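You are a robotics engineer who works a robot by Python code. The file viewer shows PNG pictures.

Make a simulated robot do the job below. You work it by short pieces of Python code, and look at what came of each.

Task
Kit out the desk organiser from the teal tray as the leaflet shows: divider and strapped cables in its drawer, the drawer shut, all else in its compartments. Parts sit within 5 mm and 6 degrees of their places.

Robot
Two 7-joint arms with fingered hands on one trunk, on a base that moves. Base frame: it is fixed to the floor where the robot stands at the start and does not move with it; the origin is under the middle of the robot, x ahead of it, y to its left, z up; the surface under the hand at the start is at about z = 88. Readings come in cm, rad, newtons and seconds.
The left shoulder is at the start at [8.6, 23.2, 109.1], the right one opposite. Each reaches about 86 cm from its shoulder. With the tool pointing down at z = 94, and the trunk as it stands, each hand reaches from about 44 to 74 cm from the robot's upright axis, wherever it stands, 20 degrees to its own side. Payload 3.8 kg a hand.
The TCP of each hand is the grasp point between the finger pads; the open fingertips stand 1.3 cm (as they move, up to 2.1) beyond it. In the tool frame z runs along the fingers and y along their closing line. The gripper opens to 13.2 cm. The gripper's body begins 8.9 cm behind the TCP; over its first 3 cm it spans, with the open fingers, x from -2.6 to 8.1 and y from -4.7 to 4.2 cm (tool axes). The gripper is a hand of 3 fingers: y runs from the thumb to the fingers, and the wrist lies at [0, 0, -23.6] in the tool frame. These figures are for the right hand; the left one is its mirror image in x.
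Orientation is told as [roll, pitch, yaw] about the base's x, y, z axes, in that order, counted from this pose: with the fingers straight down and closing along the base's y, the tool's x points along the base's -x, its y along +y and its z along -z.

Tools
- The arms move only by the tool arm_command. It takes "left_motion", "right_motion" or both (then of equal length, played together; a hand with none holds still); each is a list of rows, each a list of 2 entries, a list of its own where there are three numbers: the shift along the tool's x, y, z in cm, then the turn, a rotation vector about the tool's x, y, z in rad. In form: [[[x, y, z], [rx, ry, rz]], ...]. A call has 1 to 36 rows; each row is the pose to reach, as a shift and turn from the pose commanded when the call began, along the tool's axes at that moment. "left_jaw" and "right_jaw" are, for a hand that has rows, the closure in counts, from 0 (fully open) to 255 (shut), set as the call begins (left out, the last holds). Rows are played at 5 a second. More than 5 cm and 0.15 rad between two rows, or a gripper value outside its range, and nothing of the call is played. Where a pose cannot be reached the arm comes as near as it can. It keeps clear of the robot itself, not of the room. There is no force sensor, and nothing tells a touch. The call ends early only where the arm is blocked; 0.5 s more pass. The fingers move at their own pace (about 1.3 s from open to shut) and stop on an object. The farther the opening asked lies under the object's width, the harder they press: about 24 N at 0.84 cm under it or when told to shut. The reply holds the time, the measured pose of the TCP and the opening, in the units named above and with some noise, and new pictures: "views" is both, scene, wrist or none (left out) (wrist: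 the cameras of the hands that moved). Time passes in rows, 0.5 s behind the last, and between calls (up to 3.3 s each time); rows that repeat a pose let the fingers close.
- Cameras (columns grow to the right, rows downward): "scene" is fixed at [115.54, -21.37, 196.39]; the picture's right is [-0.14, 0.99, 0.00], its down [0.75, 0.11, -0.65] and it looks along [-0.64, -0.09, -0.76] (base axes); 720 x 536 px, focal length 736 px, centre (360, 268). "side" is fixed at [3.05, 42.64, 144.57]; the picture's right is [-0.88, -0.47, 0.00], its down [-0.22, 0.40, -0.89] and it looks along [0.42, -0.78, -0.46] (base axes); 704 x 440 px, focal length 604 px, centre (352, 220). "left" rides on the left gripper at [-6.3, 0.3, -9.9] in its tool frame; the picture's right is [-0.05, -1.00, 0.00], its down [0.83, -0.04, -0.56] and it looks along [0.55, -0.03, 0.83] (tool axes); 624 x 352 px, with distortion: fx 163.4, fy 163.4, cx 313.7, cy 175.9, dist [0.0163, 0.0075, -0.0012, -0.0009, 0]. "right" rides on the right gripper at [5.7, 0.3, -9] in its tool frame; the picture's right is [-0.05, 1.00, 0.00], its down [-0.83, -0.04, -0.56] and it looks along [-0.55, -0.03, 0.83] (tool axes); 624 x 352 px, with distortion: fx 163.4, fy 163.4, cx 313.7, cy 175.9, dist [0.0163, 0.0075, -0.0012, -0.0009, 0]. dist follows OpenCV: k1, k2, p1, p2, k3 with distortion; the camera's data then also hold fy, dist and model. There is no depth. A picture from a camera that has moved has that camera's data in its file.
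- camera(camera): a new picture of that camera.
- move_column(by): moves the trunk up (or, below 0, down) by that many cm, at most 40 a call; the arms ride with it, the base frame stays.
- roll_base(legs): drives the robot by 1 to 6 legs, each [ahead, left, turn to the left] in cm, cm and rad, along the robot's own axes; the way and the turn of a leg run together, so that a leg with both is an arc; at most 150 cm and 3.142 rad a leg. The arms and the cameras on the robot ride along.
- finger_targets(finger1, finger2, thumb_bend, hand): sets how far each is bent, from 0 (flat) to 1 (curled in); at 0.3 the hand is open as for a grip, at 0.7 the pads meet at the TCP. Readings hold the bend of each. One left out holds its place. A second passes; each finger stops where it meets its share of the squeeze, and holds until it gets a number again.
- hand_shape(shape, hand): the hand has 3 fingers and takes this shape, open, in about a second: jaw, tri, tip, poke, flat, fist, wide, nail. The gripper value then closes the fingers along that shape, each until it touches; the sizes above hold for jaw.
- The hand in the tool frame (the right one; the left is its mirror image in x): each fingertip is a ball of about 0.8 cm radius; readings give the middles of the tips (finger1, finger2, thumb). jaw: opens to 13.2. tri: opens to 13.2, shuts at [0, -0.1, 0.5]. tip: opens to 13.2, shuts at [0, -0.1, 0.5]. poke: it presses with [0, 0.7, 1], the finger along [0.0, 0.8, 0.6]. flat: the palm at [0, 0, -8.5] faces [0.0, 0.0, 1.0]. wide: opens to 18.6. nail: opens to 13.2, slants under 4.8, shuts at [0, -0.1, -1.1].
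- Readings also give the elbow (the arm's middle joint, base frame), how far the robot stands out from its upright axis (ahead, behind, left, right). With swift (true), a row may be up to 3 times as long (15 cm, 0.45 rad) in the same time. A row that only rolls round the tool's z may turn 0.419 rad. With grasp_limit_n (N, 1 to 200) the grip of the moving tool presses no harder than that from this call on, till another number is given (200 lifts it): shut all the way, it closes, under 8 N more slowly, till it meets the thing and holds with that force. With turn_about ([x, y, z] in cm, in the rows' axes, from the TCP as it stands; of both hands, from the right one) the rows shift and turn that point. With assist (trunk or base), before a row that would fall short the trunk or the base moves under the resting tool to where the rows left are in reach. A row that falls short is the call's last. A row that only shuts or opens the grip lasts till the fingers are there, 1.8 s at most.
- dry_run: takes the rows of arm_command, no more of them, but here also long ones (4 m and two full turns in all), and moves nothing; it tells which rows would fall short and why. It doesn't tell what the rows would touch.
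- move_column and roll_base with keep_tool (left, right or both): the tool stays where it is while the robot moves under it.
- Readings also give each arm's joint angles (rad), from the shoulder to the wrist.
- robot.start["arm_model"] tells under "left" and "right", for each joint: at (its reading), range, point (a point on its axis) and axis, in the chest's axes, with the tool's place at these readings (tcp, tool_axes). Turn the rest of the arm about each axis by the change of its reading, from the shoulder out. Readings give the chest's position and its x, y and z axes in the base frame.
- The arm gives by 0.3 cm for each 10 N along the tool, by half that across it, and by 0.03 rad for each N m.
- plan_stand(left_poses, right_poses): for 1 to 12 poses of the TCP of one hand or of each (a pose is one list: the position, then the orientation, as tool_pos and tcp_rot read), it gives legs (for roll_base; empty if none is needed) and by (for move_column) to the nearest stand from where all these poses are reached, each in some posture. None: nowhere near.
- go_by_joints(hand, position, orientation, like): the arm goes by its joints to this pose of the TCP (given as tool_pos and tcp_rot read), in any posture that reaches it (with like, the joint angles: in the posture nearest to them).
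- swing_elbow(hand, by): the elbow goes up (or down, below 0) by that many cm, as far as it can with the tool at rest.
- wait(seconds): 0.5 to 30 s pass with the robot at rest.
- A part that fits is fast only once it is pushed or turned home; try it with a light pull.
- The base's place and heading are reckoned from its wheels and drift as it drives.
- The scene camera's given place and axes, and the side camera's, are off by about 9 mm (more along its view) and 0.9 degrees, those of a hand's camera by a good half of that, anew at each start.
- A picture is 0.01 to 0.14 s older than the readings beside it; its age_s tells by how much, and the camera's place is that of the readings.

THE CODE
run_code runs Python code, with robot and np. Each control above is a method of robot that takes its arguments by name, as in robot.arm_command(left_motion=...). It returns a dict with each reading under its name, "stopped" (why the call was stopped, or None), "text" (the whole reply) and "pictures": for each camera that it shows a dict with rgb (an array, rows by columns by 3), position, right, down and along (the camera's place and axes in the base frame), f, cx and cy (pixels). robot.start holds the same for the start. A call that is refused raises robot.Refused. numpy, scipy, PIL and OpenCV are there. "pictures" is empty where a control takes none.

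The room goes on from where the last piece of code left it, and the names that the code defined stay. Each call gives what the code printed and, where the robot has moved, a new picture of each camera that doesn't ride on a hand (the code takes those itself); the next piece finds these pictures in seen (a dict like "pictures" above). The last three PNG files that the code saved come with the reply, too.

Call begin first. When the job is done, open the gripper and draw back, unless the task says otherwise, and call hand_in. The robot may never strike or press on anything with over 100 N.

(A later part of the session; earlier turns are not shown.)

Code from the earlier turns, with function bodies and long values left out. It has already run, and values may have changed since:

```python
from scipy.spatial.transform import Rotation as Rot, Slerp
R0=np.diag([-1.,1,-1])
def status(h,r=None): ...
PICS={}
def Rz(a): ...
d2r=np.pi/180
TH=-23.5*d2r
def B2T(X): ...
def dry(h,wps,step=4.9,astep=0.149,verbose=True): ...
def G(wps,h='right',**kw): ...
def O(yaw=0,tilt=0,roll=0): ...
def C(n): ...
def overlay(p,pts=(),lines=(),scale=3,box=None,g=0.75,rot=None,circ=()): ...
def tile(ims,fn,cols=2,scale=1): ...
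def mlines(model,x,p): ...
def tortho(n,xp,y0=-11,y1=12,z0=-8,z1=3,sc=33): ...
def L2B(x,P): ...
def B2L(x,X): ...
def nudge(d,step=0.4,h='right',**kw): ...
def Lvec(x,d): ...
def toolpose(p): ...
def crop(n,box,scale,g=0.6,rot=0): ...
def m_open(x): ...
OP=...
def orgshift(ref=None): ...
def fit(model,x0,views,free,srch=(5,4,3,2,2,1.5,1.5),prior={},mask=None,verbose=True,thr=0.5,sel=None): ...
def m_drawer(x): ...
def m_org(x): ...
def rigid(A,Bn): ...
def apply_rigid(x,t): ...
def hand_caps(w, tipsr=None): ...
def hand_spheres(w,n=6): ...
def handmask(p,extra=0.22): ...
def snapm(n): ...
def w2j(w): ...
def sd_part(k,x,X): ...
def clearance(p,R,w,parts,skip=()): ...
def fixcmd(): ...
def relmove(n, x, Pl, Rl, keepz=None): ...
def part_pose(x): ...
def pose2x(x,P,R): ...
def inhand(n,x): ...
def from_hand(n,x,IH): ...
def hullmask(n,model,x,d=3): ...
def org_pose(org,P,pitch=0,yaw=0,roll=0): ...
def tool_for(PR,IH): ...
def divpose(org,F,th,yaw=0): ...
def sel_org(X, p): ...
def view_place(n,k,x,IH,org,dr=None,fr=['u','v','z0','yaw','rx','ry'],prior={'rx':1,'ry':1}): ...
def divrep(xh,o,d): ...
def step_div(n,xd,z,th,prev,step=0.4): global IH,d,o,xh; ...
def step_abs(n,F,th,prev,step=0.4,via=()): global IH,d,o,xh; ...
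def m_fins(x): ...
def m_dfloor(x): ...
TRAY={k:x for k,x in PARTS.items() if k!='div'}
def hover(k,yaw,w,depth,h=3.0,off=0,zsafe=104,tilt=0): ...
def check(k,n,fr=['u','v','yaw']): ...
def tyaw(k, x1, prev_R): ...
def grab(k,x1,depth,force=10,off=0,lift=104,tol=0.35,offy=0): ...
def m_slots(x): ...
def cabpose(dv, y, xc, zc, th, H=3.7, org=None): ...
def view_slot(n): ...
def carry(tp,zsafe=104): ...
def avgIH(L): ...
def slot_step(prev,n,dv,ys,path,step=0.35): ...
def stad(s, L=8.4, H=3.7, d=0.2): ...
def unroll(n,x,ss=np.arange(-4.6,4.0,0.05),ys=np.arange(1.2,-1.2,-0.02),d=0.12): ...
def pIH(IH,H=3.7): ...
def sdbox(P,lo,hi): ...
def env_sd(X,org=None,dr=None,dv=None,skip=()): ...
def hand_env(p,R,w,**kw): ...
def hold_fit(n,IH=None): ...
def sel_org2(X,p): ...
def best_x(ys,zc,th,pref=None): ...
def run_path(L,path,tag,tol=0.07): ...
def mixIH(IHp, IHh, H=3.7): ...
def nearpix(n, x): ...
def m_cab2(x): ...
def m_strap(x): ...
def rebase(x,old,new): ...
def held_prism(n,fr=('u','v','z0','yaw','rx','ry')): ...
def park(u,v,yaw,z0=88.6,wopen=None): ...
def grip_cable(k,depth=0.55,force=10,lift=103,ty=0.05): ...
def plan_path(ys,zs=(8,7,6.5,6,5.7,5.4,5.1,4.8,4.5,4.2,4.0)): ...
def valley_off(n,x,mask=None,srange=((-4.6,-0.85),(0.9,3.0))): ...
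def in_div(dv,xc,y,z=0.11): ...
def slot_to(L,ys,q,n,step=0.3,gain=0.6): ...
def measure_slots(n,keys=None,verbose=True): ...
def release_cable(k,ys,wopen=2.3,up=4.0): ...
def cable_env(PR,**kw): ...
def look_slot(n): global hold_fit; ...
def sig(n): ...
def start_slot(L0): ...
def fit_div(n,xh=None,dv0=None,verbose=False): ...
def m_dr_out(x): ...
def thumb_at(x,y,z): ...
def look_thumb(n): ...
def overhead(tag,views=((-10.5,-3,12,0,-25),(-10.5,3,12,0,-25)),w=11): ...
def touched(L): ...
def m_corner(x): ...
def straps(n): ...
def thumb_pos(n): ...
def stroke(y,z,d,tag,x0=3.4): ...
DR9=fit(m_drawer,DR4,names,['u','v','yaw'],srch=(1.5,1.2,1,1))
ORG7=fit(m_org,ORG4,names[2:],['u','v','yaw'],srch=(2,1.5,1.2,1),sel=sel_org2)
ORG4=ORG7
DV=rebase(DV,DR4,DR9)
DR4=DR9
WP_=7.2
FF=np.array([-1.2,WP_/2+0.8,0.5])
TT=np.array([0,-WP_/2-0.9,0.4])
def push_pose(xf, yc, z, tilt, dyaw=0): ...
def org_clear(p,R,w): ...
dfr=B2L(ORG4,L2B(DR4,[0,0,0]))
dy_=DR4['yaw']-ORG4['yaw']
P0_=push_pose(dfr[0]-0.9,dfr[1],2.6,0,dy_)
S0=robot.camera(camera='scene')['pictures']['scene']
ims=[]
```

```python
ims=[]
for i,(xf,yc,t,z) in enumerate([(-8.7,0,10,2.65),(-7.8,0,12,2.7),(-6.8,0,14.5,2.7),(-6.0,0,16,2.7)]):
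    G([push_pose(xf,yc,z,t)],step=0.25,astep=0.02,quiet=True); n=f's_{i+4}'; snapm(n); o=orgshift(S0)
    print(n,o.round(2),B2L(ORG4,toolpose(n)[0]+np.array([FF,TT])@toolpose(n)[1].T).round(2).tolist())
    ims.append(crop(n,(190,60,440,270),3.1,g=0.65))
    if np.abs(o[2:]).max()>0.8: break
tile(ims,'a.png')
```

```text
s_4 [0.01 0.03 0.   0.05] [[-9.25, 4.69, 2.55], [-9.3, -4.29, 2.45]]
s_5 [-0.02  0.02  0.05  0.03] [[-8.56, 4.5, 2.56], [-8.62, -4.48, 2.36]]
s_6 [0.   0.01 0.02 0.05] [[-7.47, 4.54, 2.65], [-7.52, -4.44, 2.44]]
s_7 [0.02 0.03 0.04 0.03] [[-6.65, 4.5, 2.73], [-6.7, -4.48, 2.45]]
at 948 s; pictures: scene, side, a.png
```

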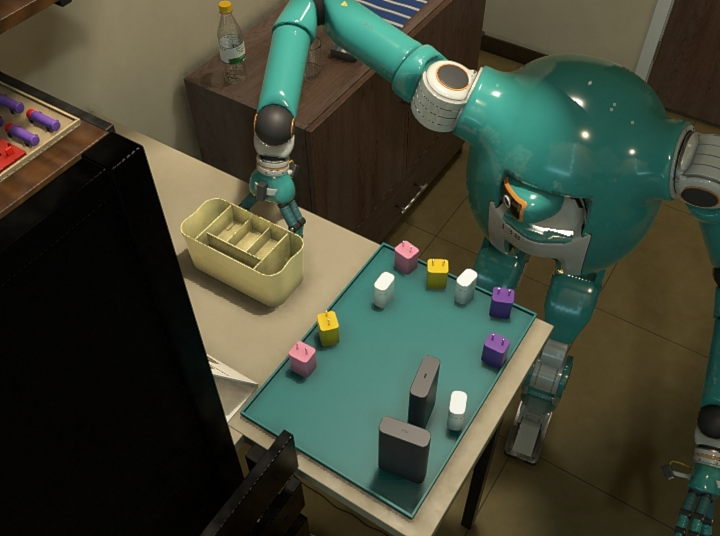

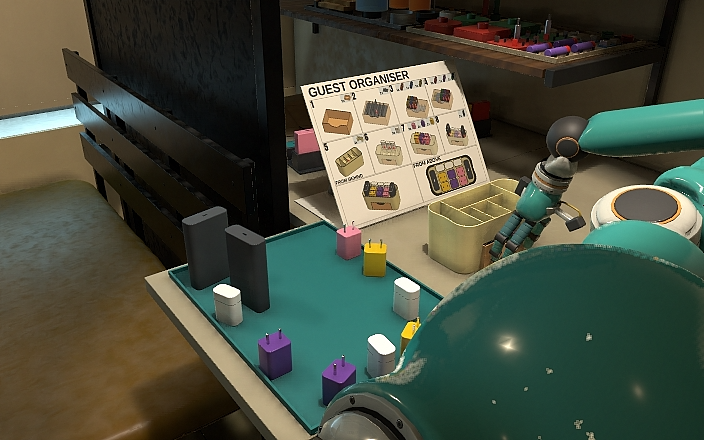

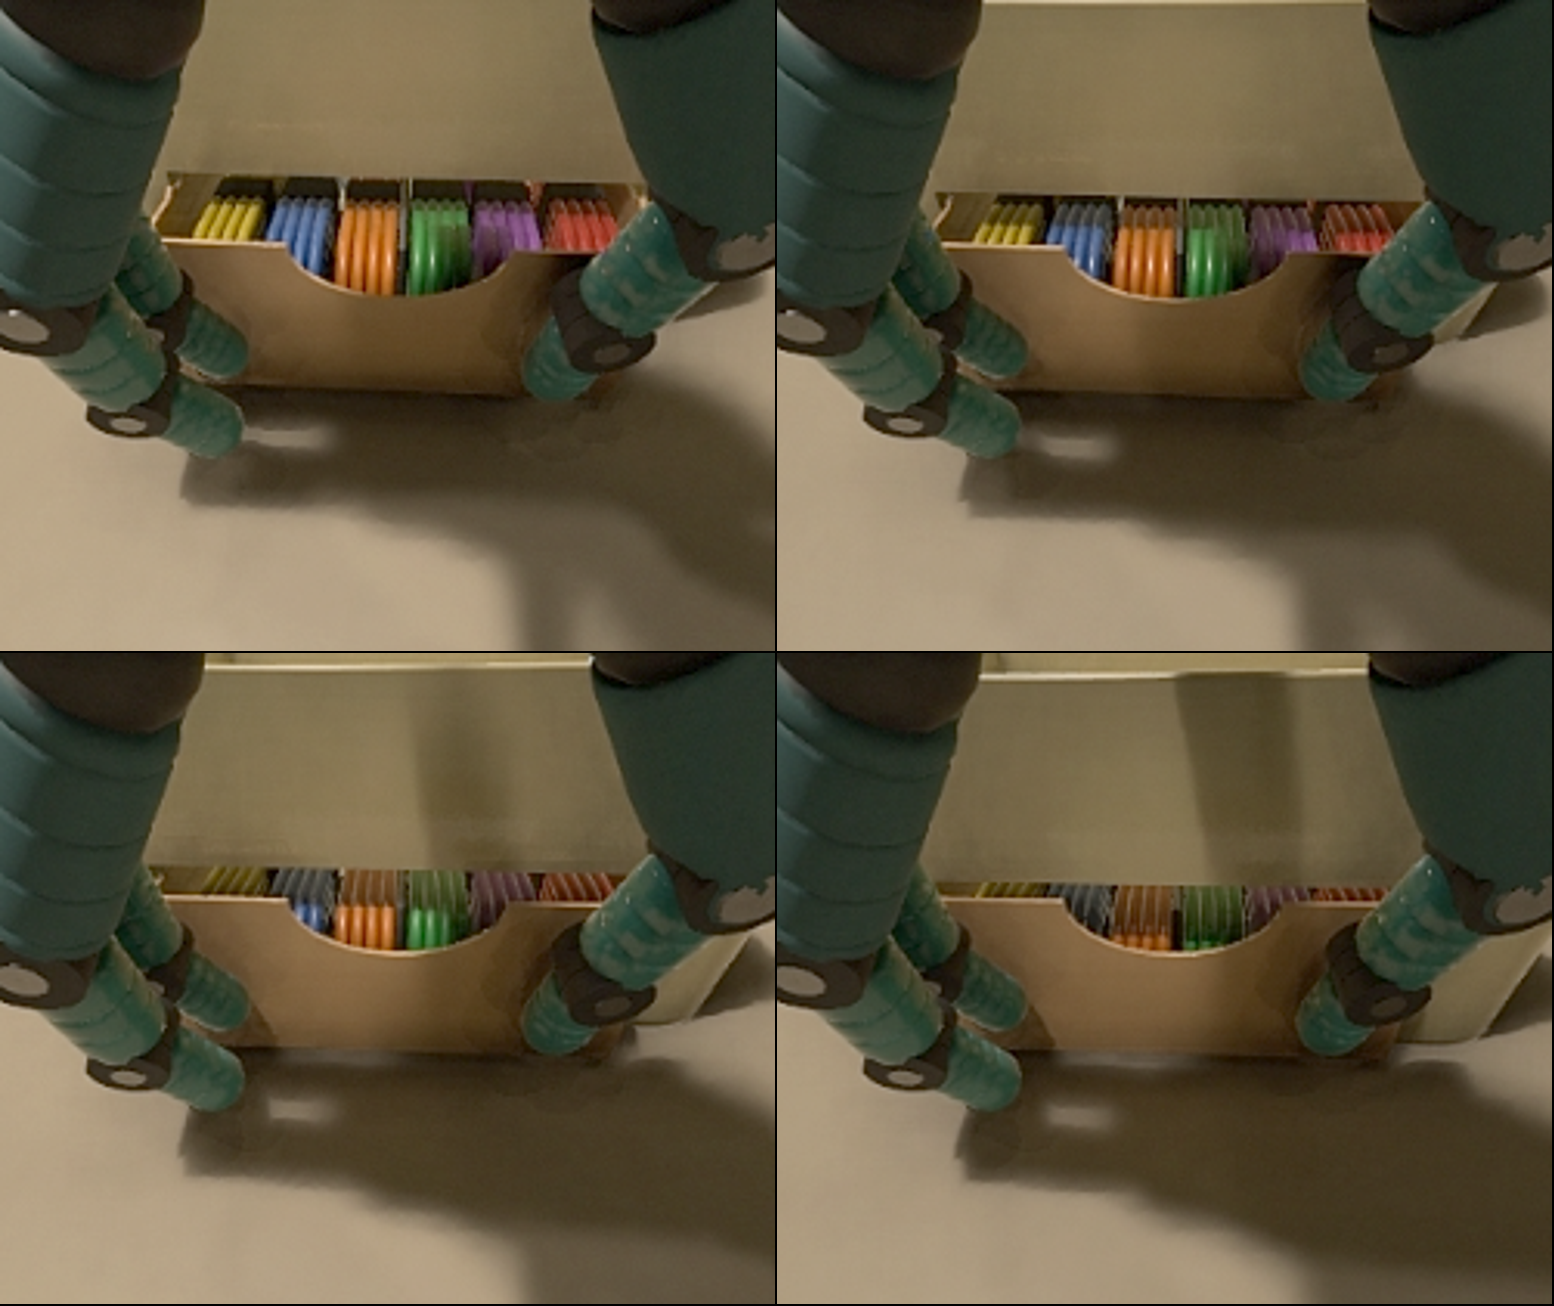

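```python
ims=[crop('s_7',(215,105,425,205),3.7,g=0.6)]
for i in range(3):
    nudge(Lvec(ORG4,[0.2,0,0]),0.1); n=f's_{i+8}'; snapm(n); o=orgshift(S0)
    print(n,o.round(2),B2L(ORG4,toolpose(n)[0]+np.array([FF,TT])@toolpose(n)[1].T).round(2).tolist())
    ims.append(crop(n,(215,105,425,205),3.7,g=0.6))
    if np.abs(o[2:]).max()>0.4: break
tile(ims,'a.png')
```

```text
s_8 [-0.01  0.    0.04  0.05] [[-6.41, 4.49, 2.64], [-6.44, -4.49, 2.38]]
s_9 [-0.08  0.06 -0.03  0.15] [[-6.24, 4.49, 2.75], [-6.29, -4.49, 2.47]]
s_10 [-0.03  0.15 -0.11  0.21] [[-5.96, 4.58, 2.79], [-5.99, -4.39, 2.51]]
at 952 s; pictures: scene, side, a.png
```

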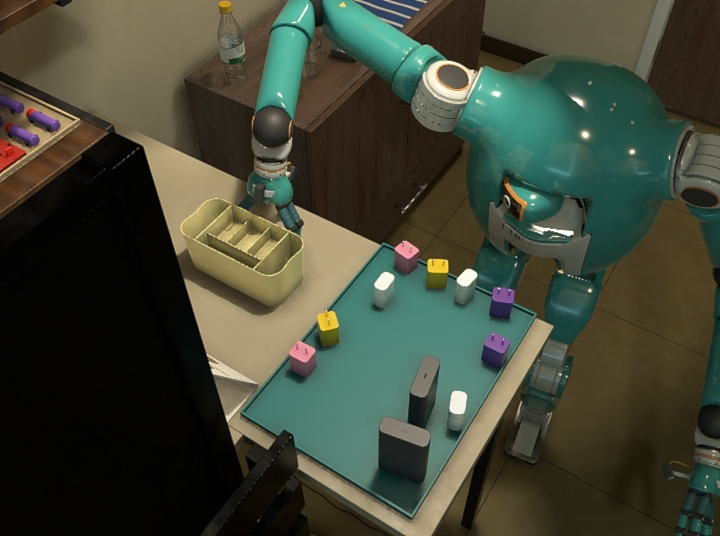

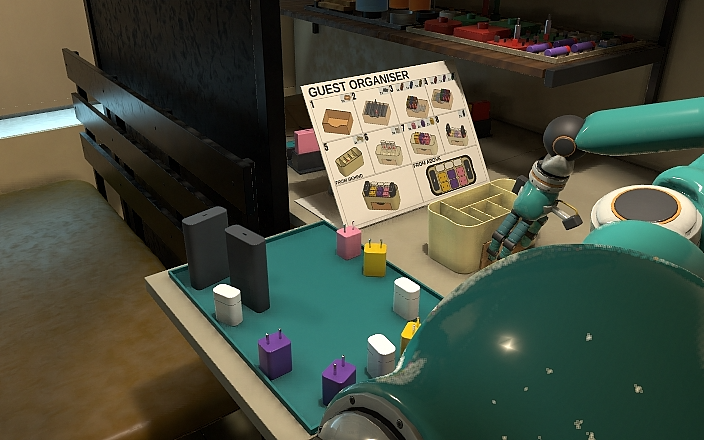

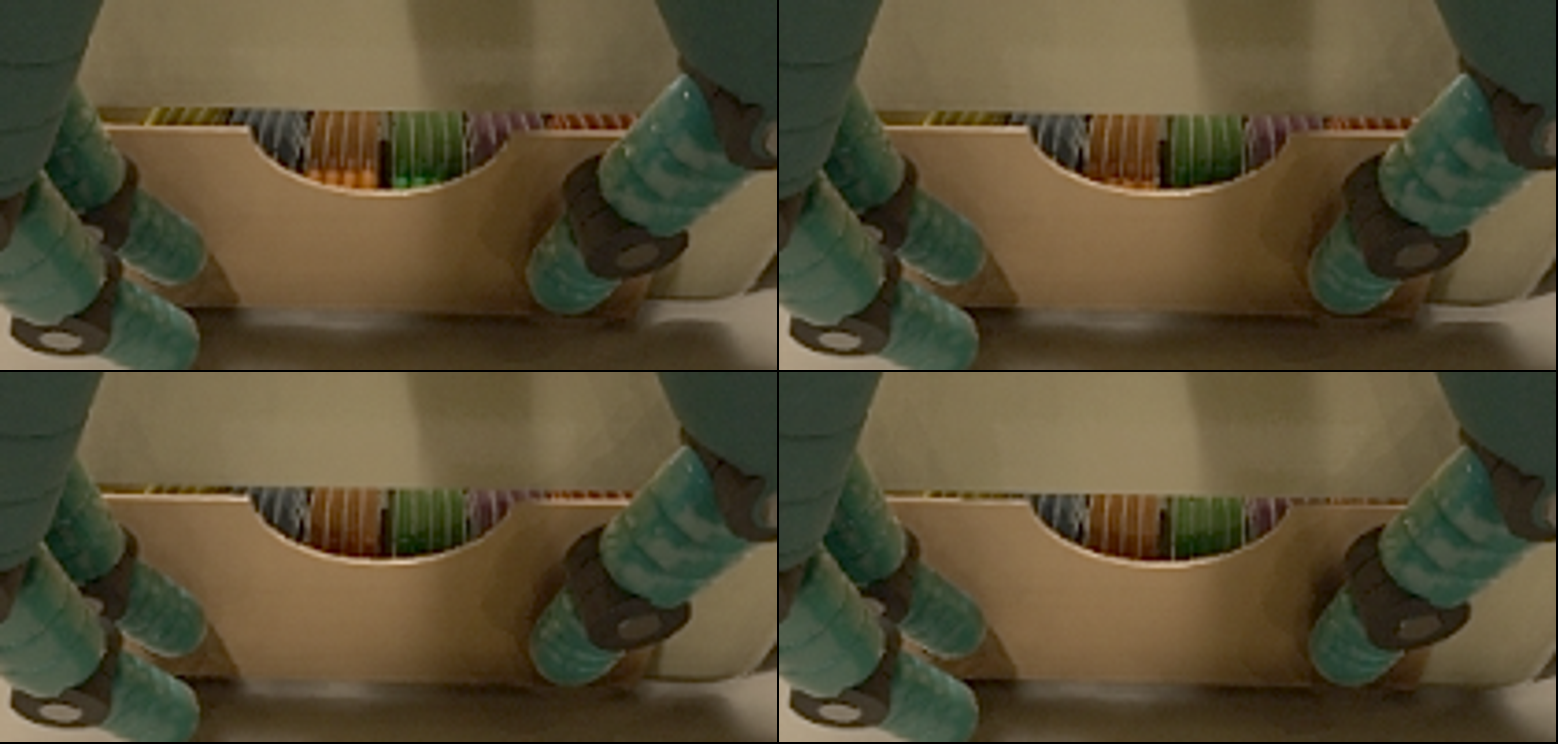

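```python
nudge(Lvec(ORG4,[-0.6,0,0]),0.2); snapm('s_11'); nudge(Lvec(ORG4,[-1.5,0,1]),0.6); nudge(Lvec(ORG4,[-1,0,7]),1.5)
ORG0=dict(ORG4,u=47.6,v=-41.24,yaw=-1.75)
def same_view(n0,n,jaw=0):
    P0,R=toolpose(n0); tp=(L2B(ORG4,B2L(ORG0,P0)),Rz((ORG4['yaw']-ORG0['yaw'])*d2r)@R)
    if not dry('right',[tp]): return False
    G([tp],step=1.5,jaw=jaw,quiet=True); snapm(n); return True
fixcmd(); ok1=same_view('d1','d1n'); nudge([0,0,5],1.5); ok0=same_view('d0','d0n'); print(ok1,ok0,orgshift(S0))
ims=[]
if ok1: ims+=[crop(n,(245,150,385,215),5.5,g=0.65) for n in('d1','d1n')]
ims+=[crop(n,(250,195,390,260),5.5,g=0.65) for n in('d0','d0n')]+[crop('s_11',(245,120,385,200),5.5,g=0.6)]
tile(ims,'a.png')
```

```text
True True [-1.59 -0.22 -0.05  0.21]
at 960 s; pictures: scene, side, a.png
```

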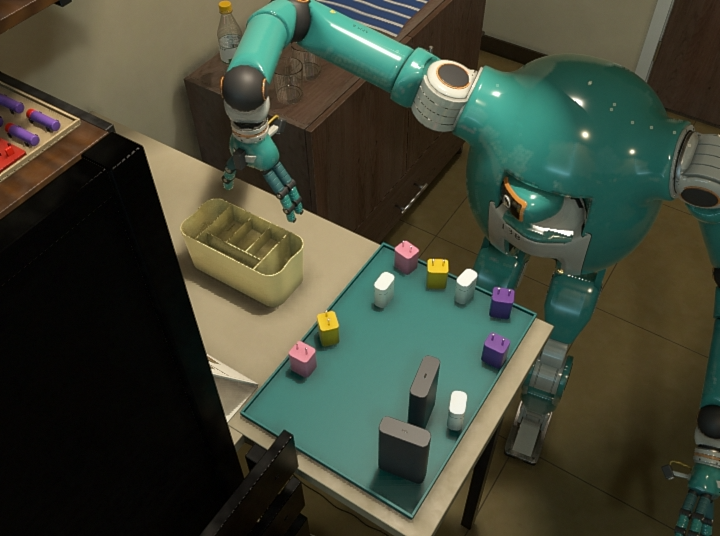

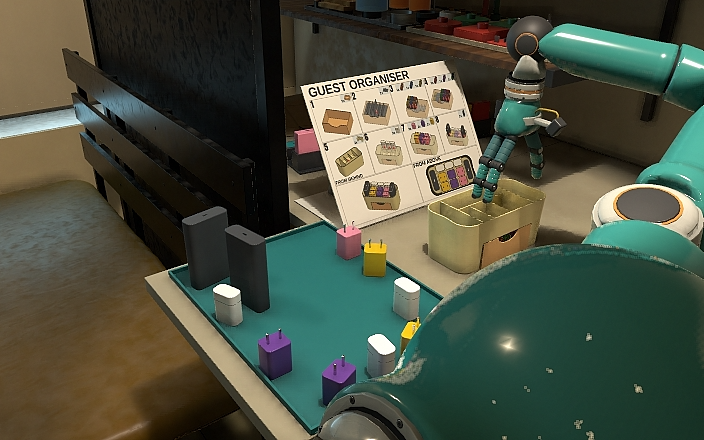

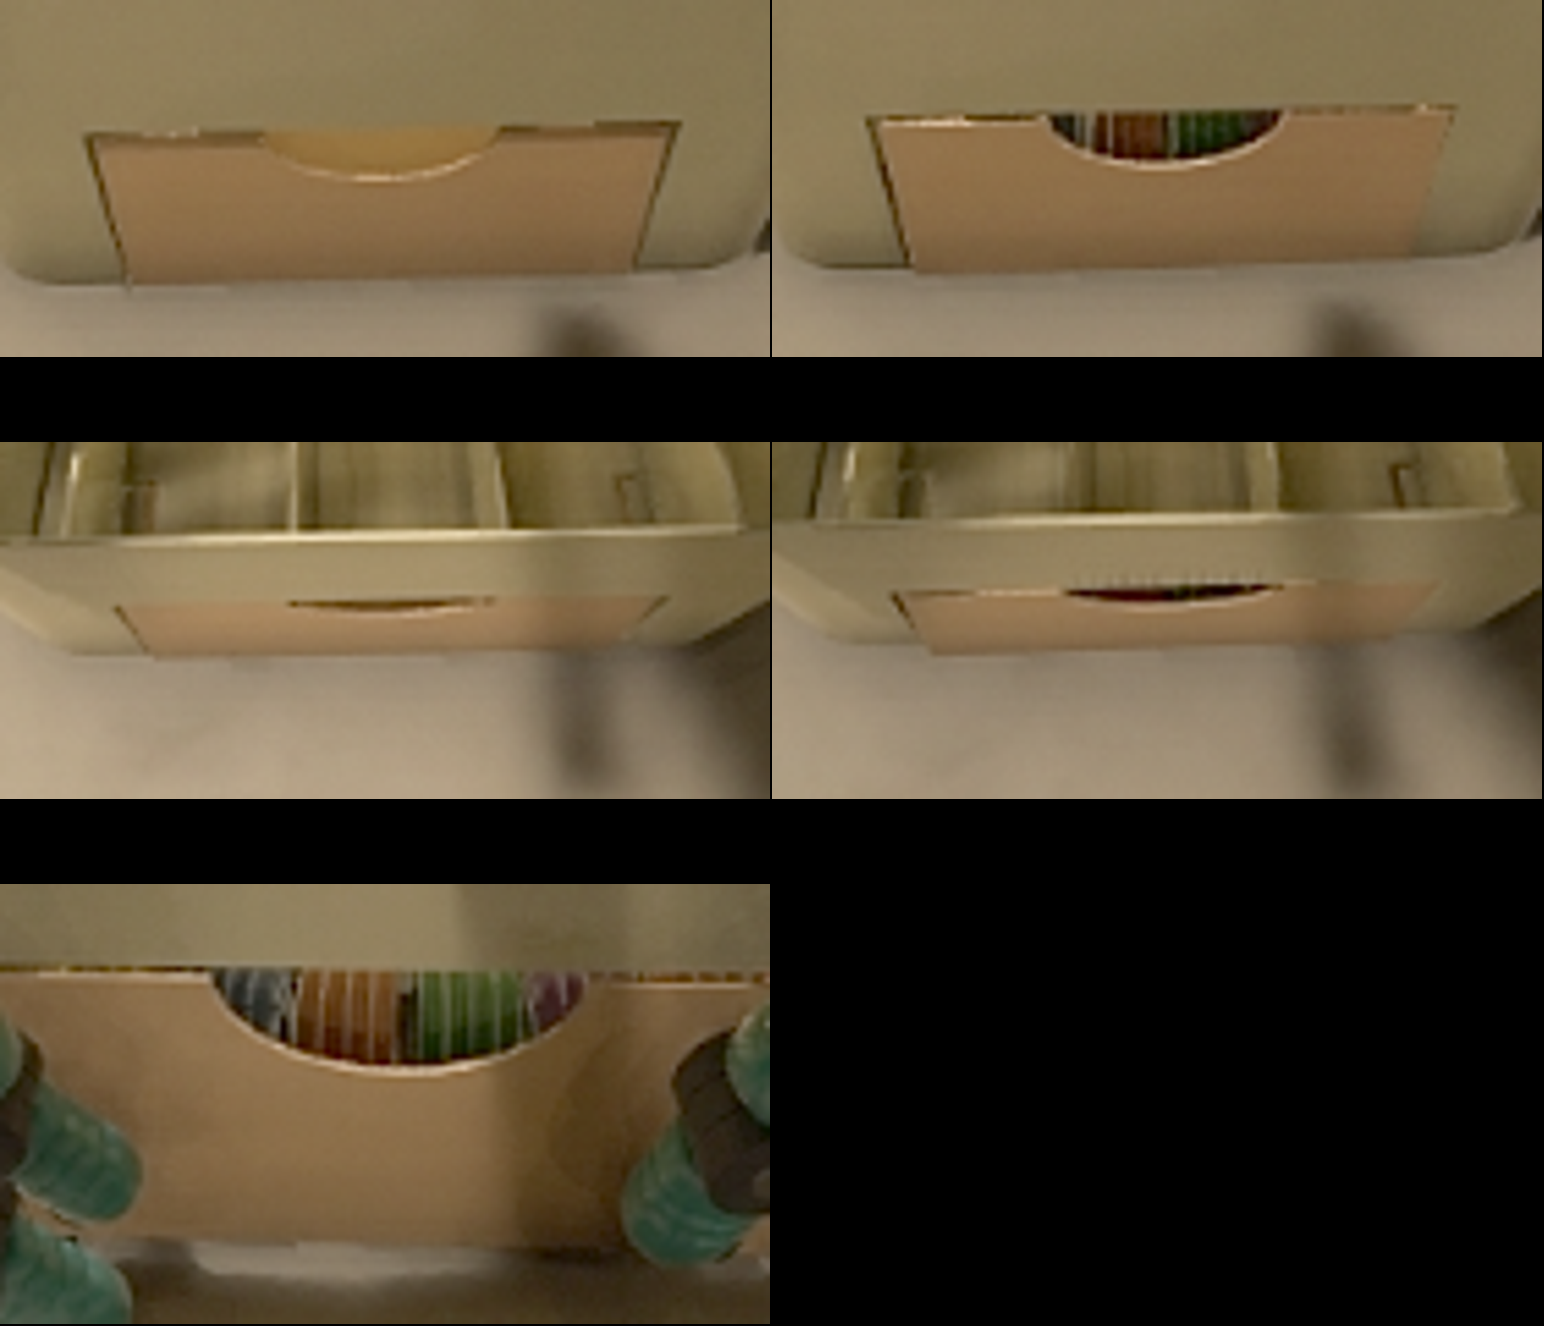

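```python
fixcmd(); pp_=push_pose(-7.5,0.05,2.7,16)
G([(pp_[0]+[0,0,10],pp_[1])],step=1.5,jaw=w2j(WP_),quiet=True); G([pp_],step=1.2,quiet=True)
S1=robot.camera(camera='scene')['pictures']['scene']; ims=[]
for i,xf in enumerate([-5.6,-5.35,-5.15,-4.95]):
    G([push_pose(xf,0.05,2.7,16)],step=0.3 if i==0 else 0.1,quiet=True); n=f's_{i+12}'; snapm(n); o=orgshift(S1)
    print(n,o.round(2),B2L(ORG4,toolpose(n)[0]+np.array([FF,TT])@toolpose(n)[1].T).round(2).tolist())
    ims.append(crop(n,(215,105,425,205),3.7,g=0.6))
    if np.abs(o[2:]).max()>0.6: break
tile(ims,'a.png')
```

```text
s_12 [-0.02  0.03  0.01 -0.02] [[-6.18, 4.63, 2.63], [-6.25, -4.34, 2.38]]
s_13 [-0.07 -0.01  0.07 -0.08] [[-6.05, 4.61, 2.7], [-6.11, -4.36, 2.44]]
s_14 [ 0.    0.01  0.06 -0.03] [[-5.95, 4.57, 2.62], [-6.0, -4.41, 2.38]]
s_15 [-0.09 -0.03  0.08 -0.04] [[-5.62, 4.61, 2.73], [-5.68, -4.37, 2.47]]
at 970 s; pictures: scene, side, a.png
```

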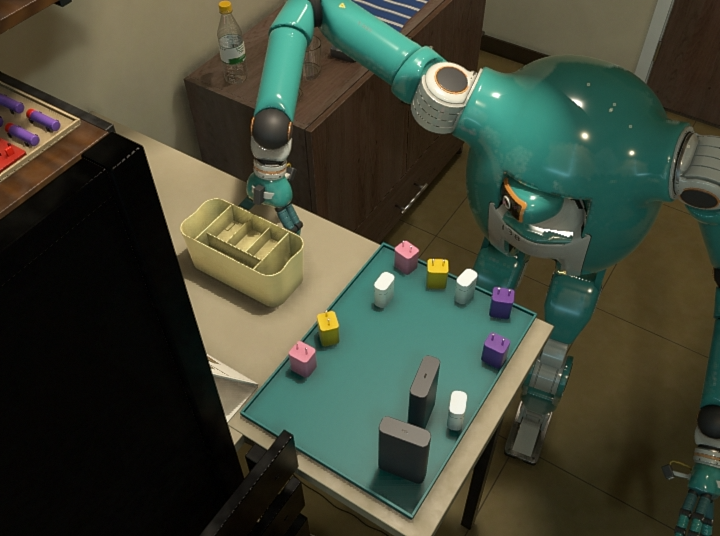

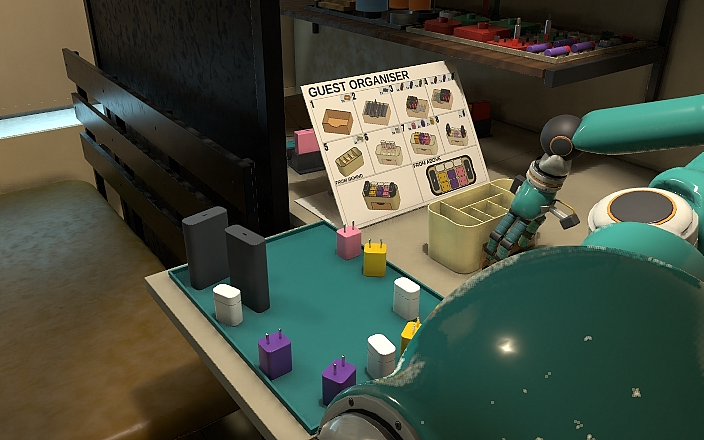

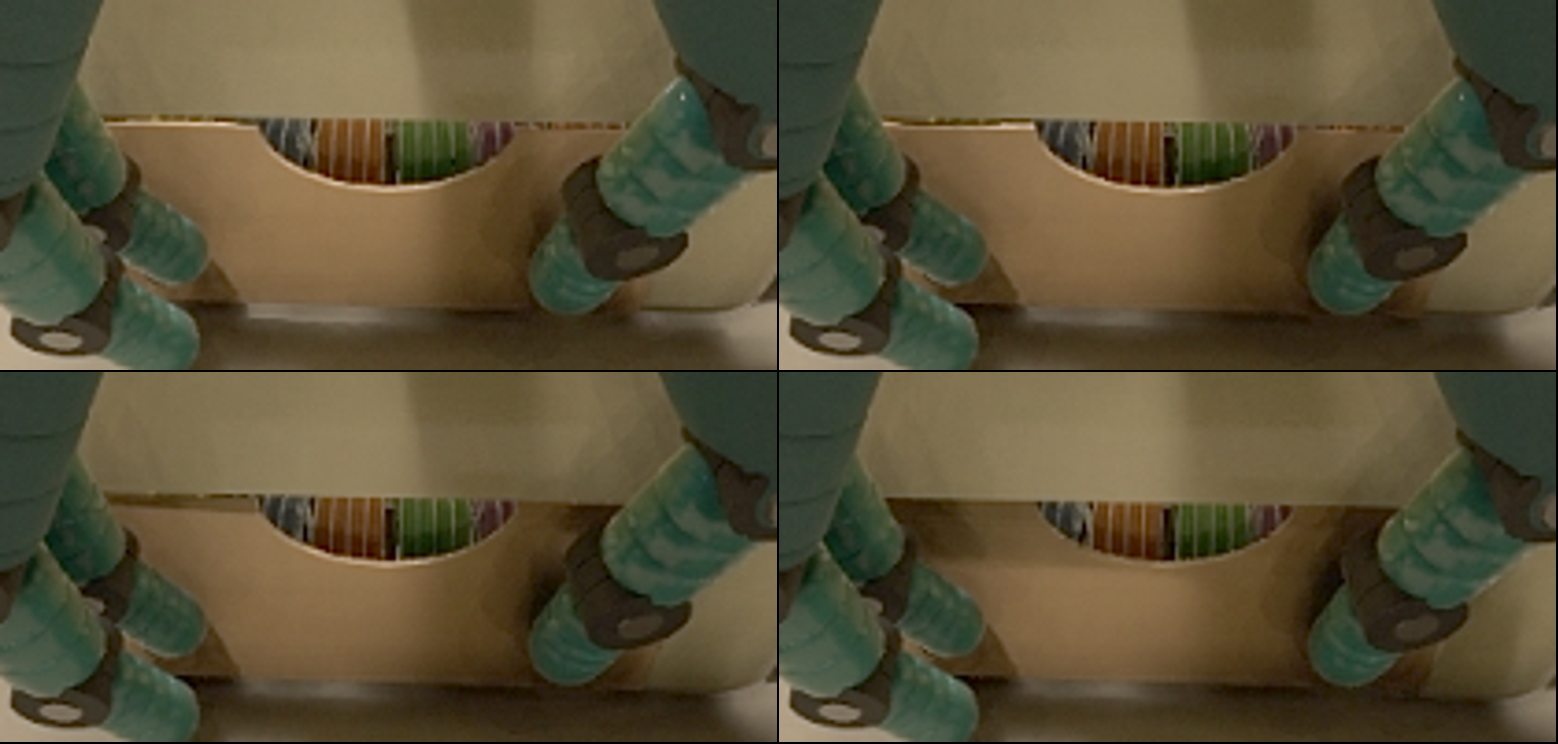

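```python
nudge(Lvec(ORG4,[-0.8,0,0]),0.2); snapm('s_16'); nudge(Lvec(ORG4,[-1.5,0,1]),0.6); nudge(Lvec(ORG4,[-1,0,7]),1.5)
fixcmd(); same_view('d1','d1p'); nudge([0,0,5],1.5); same_view('d0','d0p'); print(orgshift(S0))
ims=[crop(n,(245,150,385,215),5.5,g=0.65) for n in('d1','d1p')]
ims+=[crop(n,(250,195,390,260),5.5,g=0.65) for n in('d0','d0p')]+[crop('s_16',(245,120,385,200),5.5,g=0.6),crop('s_11',(245,120,385,200),5.5,g=0.6)]
tile(ims,'a.png')
for n in ['d1','d1n','d1p','d2','d3','d0','d0n','d0p']:
    base=ORG0 if len(n)==2 else ORG4
    x=dict(OP,u=base['u'],v=base['v'],yaw=base['yaw'],z0=88,rec=0.3)
    PICS[n]['mask']=handmask(PICS[n])
    def mo(x):
        P,h,l=m_open(x); return P,h,l[:2]
    def mn(x):
        P,h,l=m_open(x); return P,h,l[2:]
    try:
        x=fit(mo,x,[n],['u','v','yaw','z0'],srch=(4,3,2,1.5,1.2),verbose=False,prior={'z0':0.15,'yaw':0.7})
        x=fit(mn,x,[n],['rec'],srch=(4,3,2,1.5,1.2),verbose=False); print(n,round(x['rec'],2),[round(x[a]-base[a],2) for a in('u','v','z0')])
    except Exception as e: print(n,e)
```

```text
[-1.97 -0.51  0.02  0.15]
d1 0.21 [-0.3, 0.06, -0.06]
d1n 0.12 [0.27, -0.0, -0.11]
d1p 0.38 [0.36, -0.05, -0.11]
d2 0.33 [-0.17, -0.04, 0.0]
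d3 0.19 [-0.03, 0.14, -0.32]
d0 0.42 [-0.27, -0.06, -0.05]
d0n 0.13 [0.12, -0.05, -0.04]
d0p 0.51 [0.35, -0.06, -0.13]
at 979 s; pictures: scene, side, a.png
```

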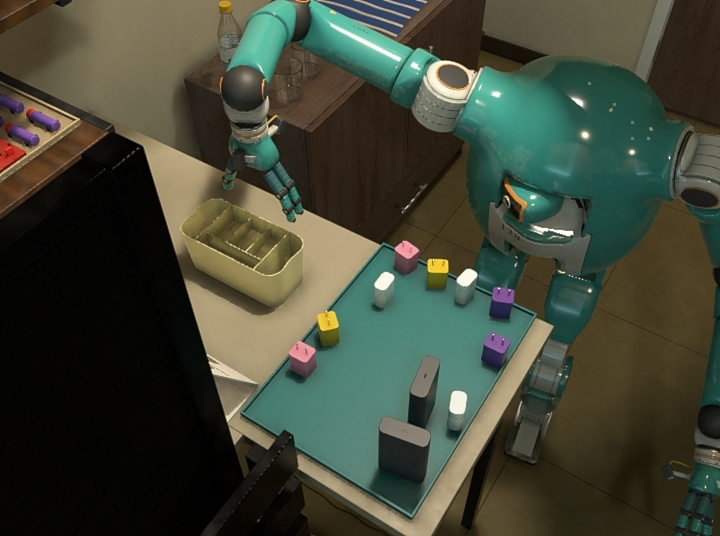

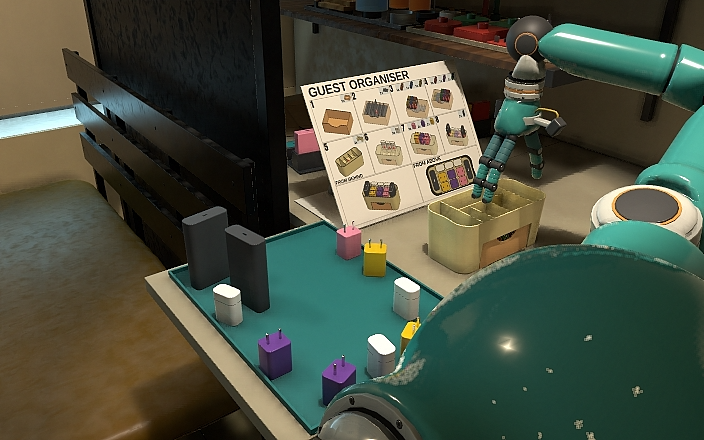

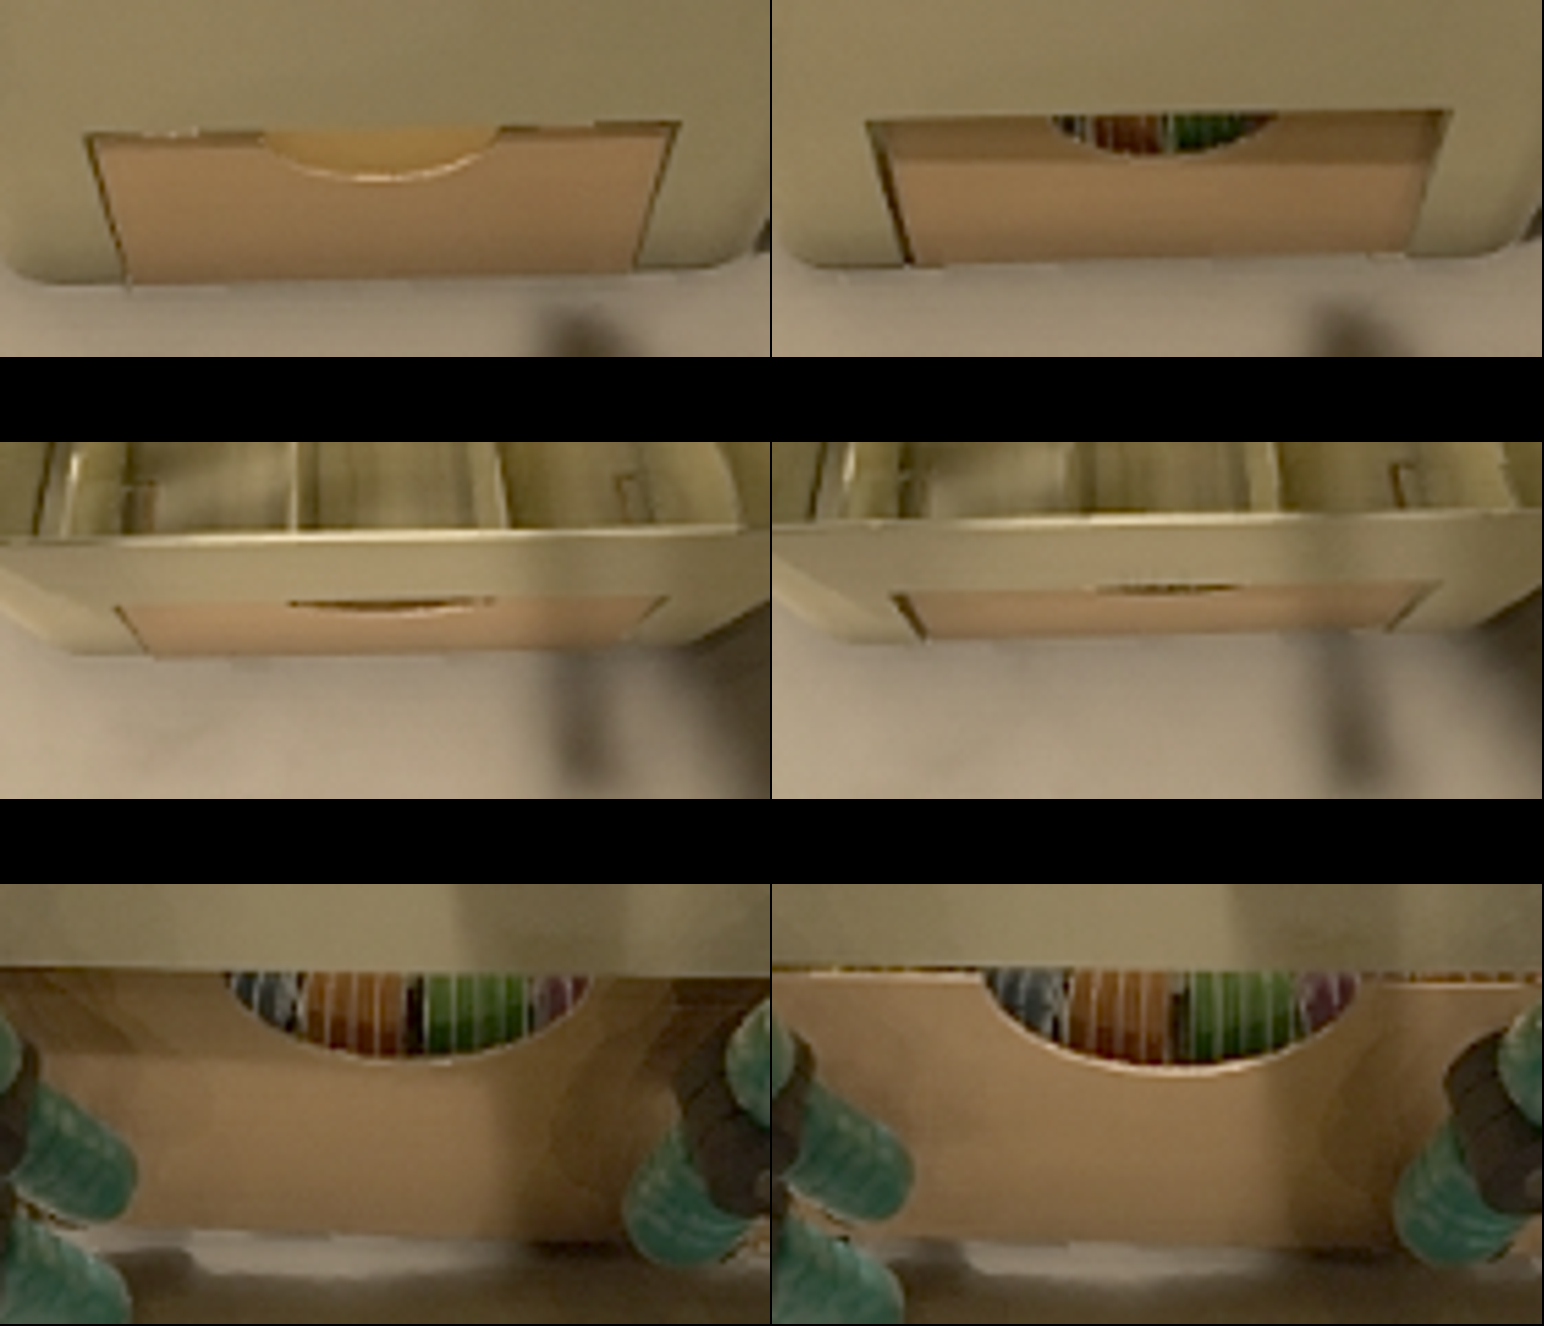

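```python
import linecache
for n in ['fb0.00','fb0.15','fb0.30','fb0.45','fb0.60','fb0.70','fb0.85','fb1.00']:
    s=PICS[n]['st']; print(n,s['right_bend'],s['right_fingertips'])
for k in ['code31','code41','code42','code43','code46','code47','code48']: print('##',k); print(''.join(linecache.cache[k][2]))
tile([tortho(n,1.2) for n in ['fb0.00','fb0.60','fb0.70','fb0.85']],'a.png')
```

```text
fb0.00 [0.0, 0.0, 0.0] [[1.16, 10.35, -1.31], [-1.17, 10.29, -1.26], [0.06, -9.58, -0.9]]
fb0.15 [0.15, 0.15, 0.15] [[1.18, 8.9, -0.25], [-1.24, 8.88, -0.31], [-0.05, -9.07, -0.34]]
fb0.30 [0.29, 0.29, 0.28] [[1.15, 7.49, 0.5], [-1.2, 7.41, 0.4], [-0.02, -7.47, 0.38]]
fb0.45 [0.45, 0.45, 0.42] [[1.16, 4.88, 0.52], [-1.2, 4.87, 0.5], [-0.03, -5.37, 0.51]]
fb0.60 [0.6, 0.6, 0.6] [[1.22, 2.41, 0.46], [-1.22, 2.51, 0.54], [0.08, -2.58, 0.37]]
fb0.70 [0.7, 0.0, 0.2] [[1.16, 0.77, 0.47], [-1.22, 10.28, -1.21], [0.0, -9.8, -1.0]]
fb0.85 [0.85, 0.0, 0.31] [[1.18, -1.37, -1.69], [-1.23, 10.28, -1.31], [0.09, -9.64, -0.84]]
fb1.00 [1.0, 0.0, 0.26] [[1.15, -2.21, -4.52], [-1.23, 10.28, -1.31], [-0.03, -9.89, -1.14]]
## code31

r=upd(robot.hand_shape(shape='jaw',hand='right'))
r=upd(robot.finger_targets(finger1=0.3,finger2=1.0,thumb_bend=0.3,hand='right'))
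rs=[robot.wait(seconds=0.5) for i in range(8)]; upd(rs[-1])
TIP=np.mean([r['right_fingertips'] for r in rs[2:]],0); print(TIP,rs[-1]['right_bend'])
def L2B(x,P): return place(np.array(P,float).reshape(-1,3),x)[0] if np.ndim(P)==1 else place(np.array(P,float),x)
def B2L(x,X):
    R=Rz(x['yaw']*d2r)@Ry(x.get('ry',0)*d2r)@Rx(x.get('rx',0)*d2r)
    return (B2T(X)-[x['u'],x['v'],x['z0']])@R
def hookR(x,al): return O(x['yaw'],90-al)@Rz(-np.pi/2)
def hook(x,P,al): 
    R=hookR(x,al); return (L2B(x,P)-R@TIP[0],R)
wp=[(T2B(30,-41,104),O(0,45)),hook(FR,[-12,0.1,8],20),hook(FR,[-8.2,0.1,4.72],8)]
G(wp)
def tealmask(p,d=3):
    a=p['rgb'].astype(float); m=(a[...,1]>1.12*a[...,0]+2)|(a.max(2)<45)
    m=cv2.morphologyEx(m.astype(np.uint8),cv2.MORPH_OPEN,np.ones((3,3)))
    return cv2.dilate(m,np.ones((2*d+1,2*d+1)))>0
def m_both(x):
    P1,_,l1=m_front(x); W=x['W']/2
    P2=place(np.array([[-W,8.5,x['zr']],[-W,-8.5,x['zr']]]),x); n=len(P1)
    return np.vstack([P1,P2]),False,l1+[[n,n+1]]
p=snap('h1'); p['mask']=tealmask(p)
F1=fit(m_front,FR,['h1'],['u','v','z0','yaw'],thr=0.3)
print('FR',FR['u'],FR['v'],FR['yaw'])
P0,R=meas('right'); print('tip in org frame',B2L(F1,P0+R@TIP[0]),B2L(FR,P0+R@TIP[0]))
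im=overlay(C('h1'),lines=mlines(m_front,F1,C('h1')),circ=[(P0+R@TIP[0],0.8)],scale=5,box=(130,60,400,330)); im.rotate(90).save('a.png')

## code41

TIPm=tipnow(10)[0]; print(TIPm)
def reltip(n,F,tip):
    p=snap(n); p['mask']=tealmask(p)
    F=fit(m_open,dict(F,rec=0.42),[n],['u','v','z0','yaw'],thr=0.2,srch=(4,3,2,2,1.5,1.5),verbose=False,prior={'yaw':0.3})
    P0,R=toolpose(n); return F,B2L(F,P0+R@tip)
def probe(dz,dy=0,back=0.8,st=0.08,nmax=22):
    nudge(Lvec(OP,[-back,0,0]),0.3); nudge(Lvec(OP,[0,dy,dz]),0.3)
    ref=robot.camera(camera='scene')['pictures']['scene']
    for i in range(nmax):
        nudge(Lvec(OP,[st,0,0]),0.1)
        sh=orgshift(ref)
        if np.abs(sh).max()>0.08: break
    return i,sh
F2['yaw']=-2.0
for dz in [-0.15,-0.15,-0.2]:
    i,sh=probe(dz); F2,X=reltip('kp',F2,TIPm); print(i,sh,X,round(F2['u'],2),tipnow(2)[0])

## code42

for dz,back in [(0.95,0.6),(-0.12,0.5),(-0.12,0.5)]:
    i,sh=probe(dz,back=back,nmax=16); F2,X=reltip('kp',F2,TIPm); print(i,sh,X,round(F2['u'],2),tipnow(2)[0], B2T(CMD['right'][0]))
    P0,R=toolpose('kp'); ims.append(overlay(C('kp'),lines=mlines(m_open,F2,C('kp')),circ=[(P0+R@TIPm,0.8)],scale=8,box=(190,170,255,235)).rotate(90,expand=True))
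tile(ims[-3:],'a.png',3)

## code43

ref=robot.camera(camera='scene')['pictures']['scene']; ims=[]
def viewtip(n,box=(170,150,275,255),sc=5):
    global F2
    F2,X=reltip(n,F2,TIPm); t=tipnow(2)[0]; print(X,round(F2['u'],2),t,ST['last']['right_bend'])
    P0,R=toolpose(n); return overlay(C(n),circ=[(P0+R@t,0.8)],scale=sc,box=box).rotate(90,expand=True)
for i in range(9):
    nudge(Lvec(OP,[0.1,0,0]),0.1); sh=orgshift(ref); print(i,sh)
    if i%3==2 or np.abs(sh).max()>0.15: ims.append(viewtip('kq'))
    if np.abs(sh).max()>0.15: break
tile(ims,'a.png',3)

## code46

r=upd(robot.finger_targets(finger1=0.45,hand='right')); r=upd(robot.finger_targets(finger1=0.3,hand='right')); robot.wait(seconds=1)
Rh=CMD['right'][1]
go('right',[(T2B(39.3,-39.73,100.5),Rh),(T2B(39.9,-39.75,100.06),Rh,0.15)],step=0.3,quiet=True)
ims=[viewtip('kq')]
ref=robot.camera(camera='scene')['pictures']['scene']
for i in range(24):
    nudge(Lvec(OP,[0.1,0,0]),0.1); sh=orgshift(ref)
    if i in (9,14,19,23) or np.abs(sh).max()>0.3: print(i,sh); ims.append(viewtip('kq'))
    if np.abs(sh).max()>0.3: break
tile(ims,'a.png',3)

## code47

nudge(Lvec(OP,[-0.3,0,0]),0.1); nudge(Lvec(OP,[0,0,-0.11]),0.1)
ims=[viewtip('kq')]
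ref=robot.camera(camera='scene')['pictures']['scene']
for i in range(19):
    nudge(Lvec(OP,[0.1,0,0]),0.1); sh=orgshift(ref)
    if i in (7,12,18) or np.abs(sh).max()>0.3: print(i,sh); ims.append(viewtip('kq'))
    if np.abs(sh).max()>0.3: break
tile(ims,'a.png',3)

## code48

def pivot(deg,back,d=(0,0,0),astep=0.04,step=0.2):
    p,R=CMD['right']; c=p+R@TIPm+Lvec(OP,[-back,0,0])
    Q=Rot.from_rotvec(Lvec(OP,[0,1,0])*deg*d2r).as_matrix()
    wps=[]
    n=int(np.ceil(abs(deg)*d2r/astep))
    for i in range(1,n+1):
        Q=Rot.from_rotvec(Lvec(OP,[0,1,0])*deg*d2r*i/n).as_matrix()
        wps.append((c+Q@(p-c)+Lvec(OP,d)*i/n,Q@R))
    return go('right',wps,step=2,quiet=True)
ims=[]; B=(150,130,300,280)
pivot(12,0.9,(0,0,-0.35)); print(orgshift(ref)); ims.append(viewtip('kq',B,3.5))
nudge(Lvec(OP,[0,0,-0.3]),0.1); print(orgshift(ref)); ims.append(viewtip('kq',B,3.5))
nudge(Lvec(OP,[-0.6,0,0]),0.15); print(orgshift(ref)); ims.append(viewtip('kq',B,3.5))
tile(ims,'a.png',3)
at 979 s; pictures: a.png
```

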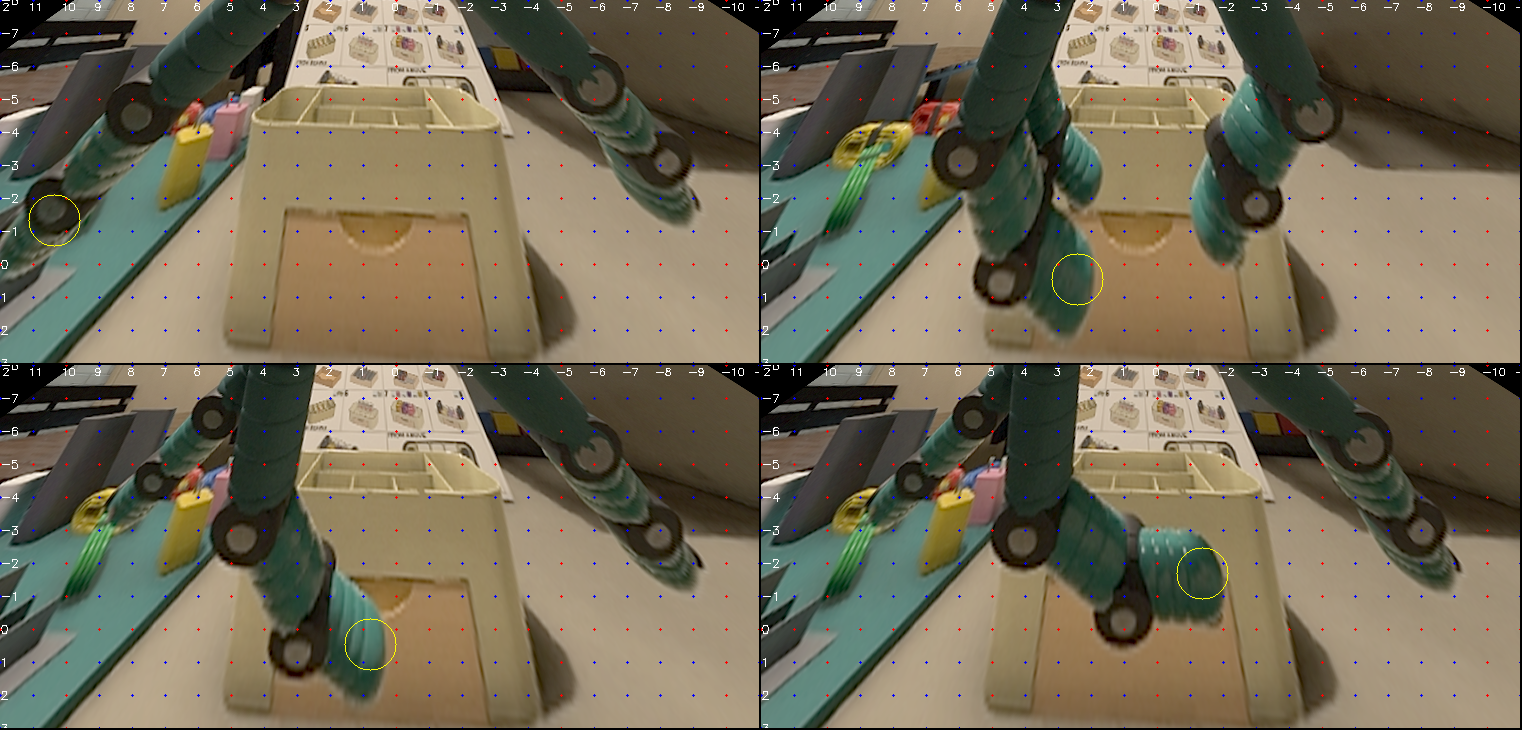

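```python
import inspect
from PIL import Image
r=robot.camera(camera='scene'); a=r['pictures']['scene']['rgb']
Image.fromarray(a).resize((1440,1072),Image.LANCZOS).save('a.png')
r=robot.camera(camera='side'); a=r['pictures']['side']['rgb']
Image.fromarray(a).resize((1408,880),Image.LANCZOS).save('b.png')
p=snapm('s0'); Image.fromarray(p['rgb']).resize((1560,880),Image.LANCZOS).save('c.png')
print(status('right')); print(TRAY); print(ORG4)
```

```text
right t=979.7 pos [ 23.61 -53.6  103.83] err [ 0.24  0.02 -0.19] rot_err [-0.002, -0.003, -0.0] w 13.2 q [1.915, 1.993, -1.312, 1.918, 1.922, -1.696, -1.119] elb [-5.87, -52.21, 122.34] stopped None
{'pink1': {'L': 3.78, 'W': 3.22, 'r': 0.6, 'H': 4.85, 'z0': 88.6, 'u': np.float64(32.349283533816184), 'v': np.float64(-14.919721796739566), 'yaw': np.float64(75.64683901973902)}, 'yellow1': {'L': 3.78, 'W': 3.22, 'r': 0.6, 'H': 4.85, 'z0': 88.6, 'u': np.float64(32.97055605818003), 'v': np.float64(-8.124210948679373), 'yaw': np.float64(117.24687972238502)}, 'purple1': {'L': 3.78, 'W': 3.22, 'r': 0.6, 'H': 4.85, 'z0': 88.6, 'u': np.float64(33.11334180292143), 'v': np.float64(5.139810894381345), 'yaw': np.float64(109.81918011329016)}, 'purple2': {'L': 3.78, 'W': 3.22, 'r': 0.6, 'H': 4.85, 'z0': 88.6, 'u': np.float64(43.09232139477095), 'v': np.float64(8.431610371957966), 'yaw': np.float64(88.80617794321017)}, 'pink2': {'L': 3.78, 'W': 3.22, 'r': 0.6, 'H': 4.85, 'z0': 88.6, 'u': np.float64(61.48740262645846), 'v': np.float64(-18.959608392430898), 'yaw': np.float64(89.30867341898157)}, 'yellow2': {'L': 3.78, 'W': 3.22, 'r': 0.6, 'H': 4.85, 'z0': 88.6, 'u': np.float64(53.885743499794835), 'v': np.float64(-18.74074815355653), 'yaw': np.float64(46.26310207138411)}, 'case1': {'L': 4.17, 'W': 2.49, 'r': 0.88, 'H': 5.45, 'z0': 88.6, 'u':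 np.float64(33.22004709832512), 'v': np.float64(-2.0509842272503285), 'yaw': np.float64(-7.73019011621222)}, 'case2': {'L': 4.17, 'W': 2.49, 'r': 0.88, 'H': 5.45, 'z0': 88.6, 'u': np.float64(57.16634426664999), 'v': np.float64(7.948410168783196), 'yaw': np.float64(18.76678767604636)}, 'case3': {'L': 4.17, 'W': 2.49, 'r': 0.88, 'H': 5.45, 'z0': 88.6, 'u': 41.47182624483607, 'v': -14.493933817842878, 'yaw': -0.21933303476563454, 'rx': 0, 'ry': 0}, 'bank1': {'L': 7.474702897307889, 'W': 2.7338304782202596, 'r': 0.8122320493477289, 'H': 12.349334566094521, 'z0': 88.6, 'u': np.float64(59.52065948440658), 'v': np.float64(2.905308007459087), 'yaw': np.float64(8.790024089001252)}, 'bank2': {'L': 7.482891885131577, 'W': 2.8195252432563525, 'r': 0.8520581335136788, 'H': 12.318197013295835, 'z0': 88.6, 'u': np.float64(69.26644584664032), 'v': np.float64(4.767530146627188), 'yaw': np.float64(98.6968456967999)}}
{'u': 48.23256856050044, 'v': -41.12172643706437, 'yaw': -1.7176818897247204, 'z0': 88.00253569694428, 'W': 10.82235858572225, 'L': 22.87409606188519, 'r': 2.8406090106964195, 'a': 6.77096517748299, 'b': 2.24941454406064, 'c': 2.275677640925673, 'zr': 10.066599277005505, 'zw': 9.705130958710626, 'zi': 8.619830235674177, 't': 0.1}
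at 980 s; pictures: scene, side, a.png, b.png, c.png
```

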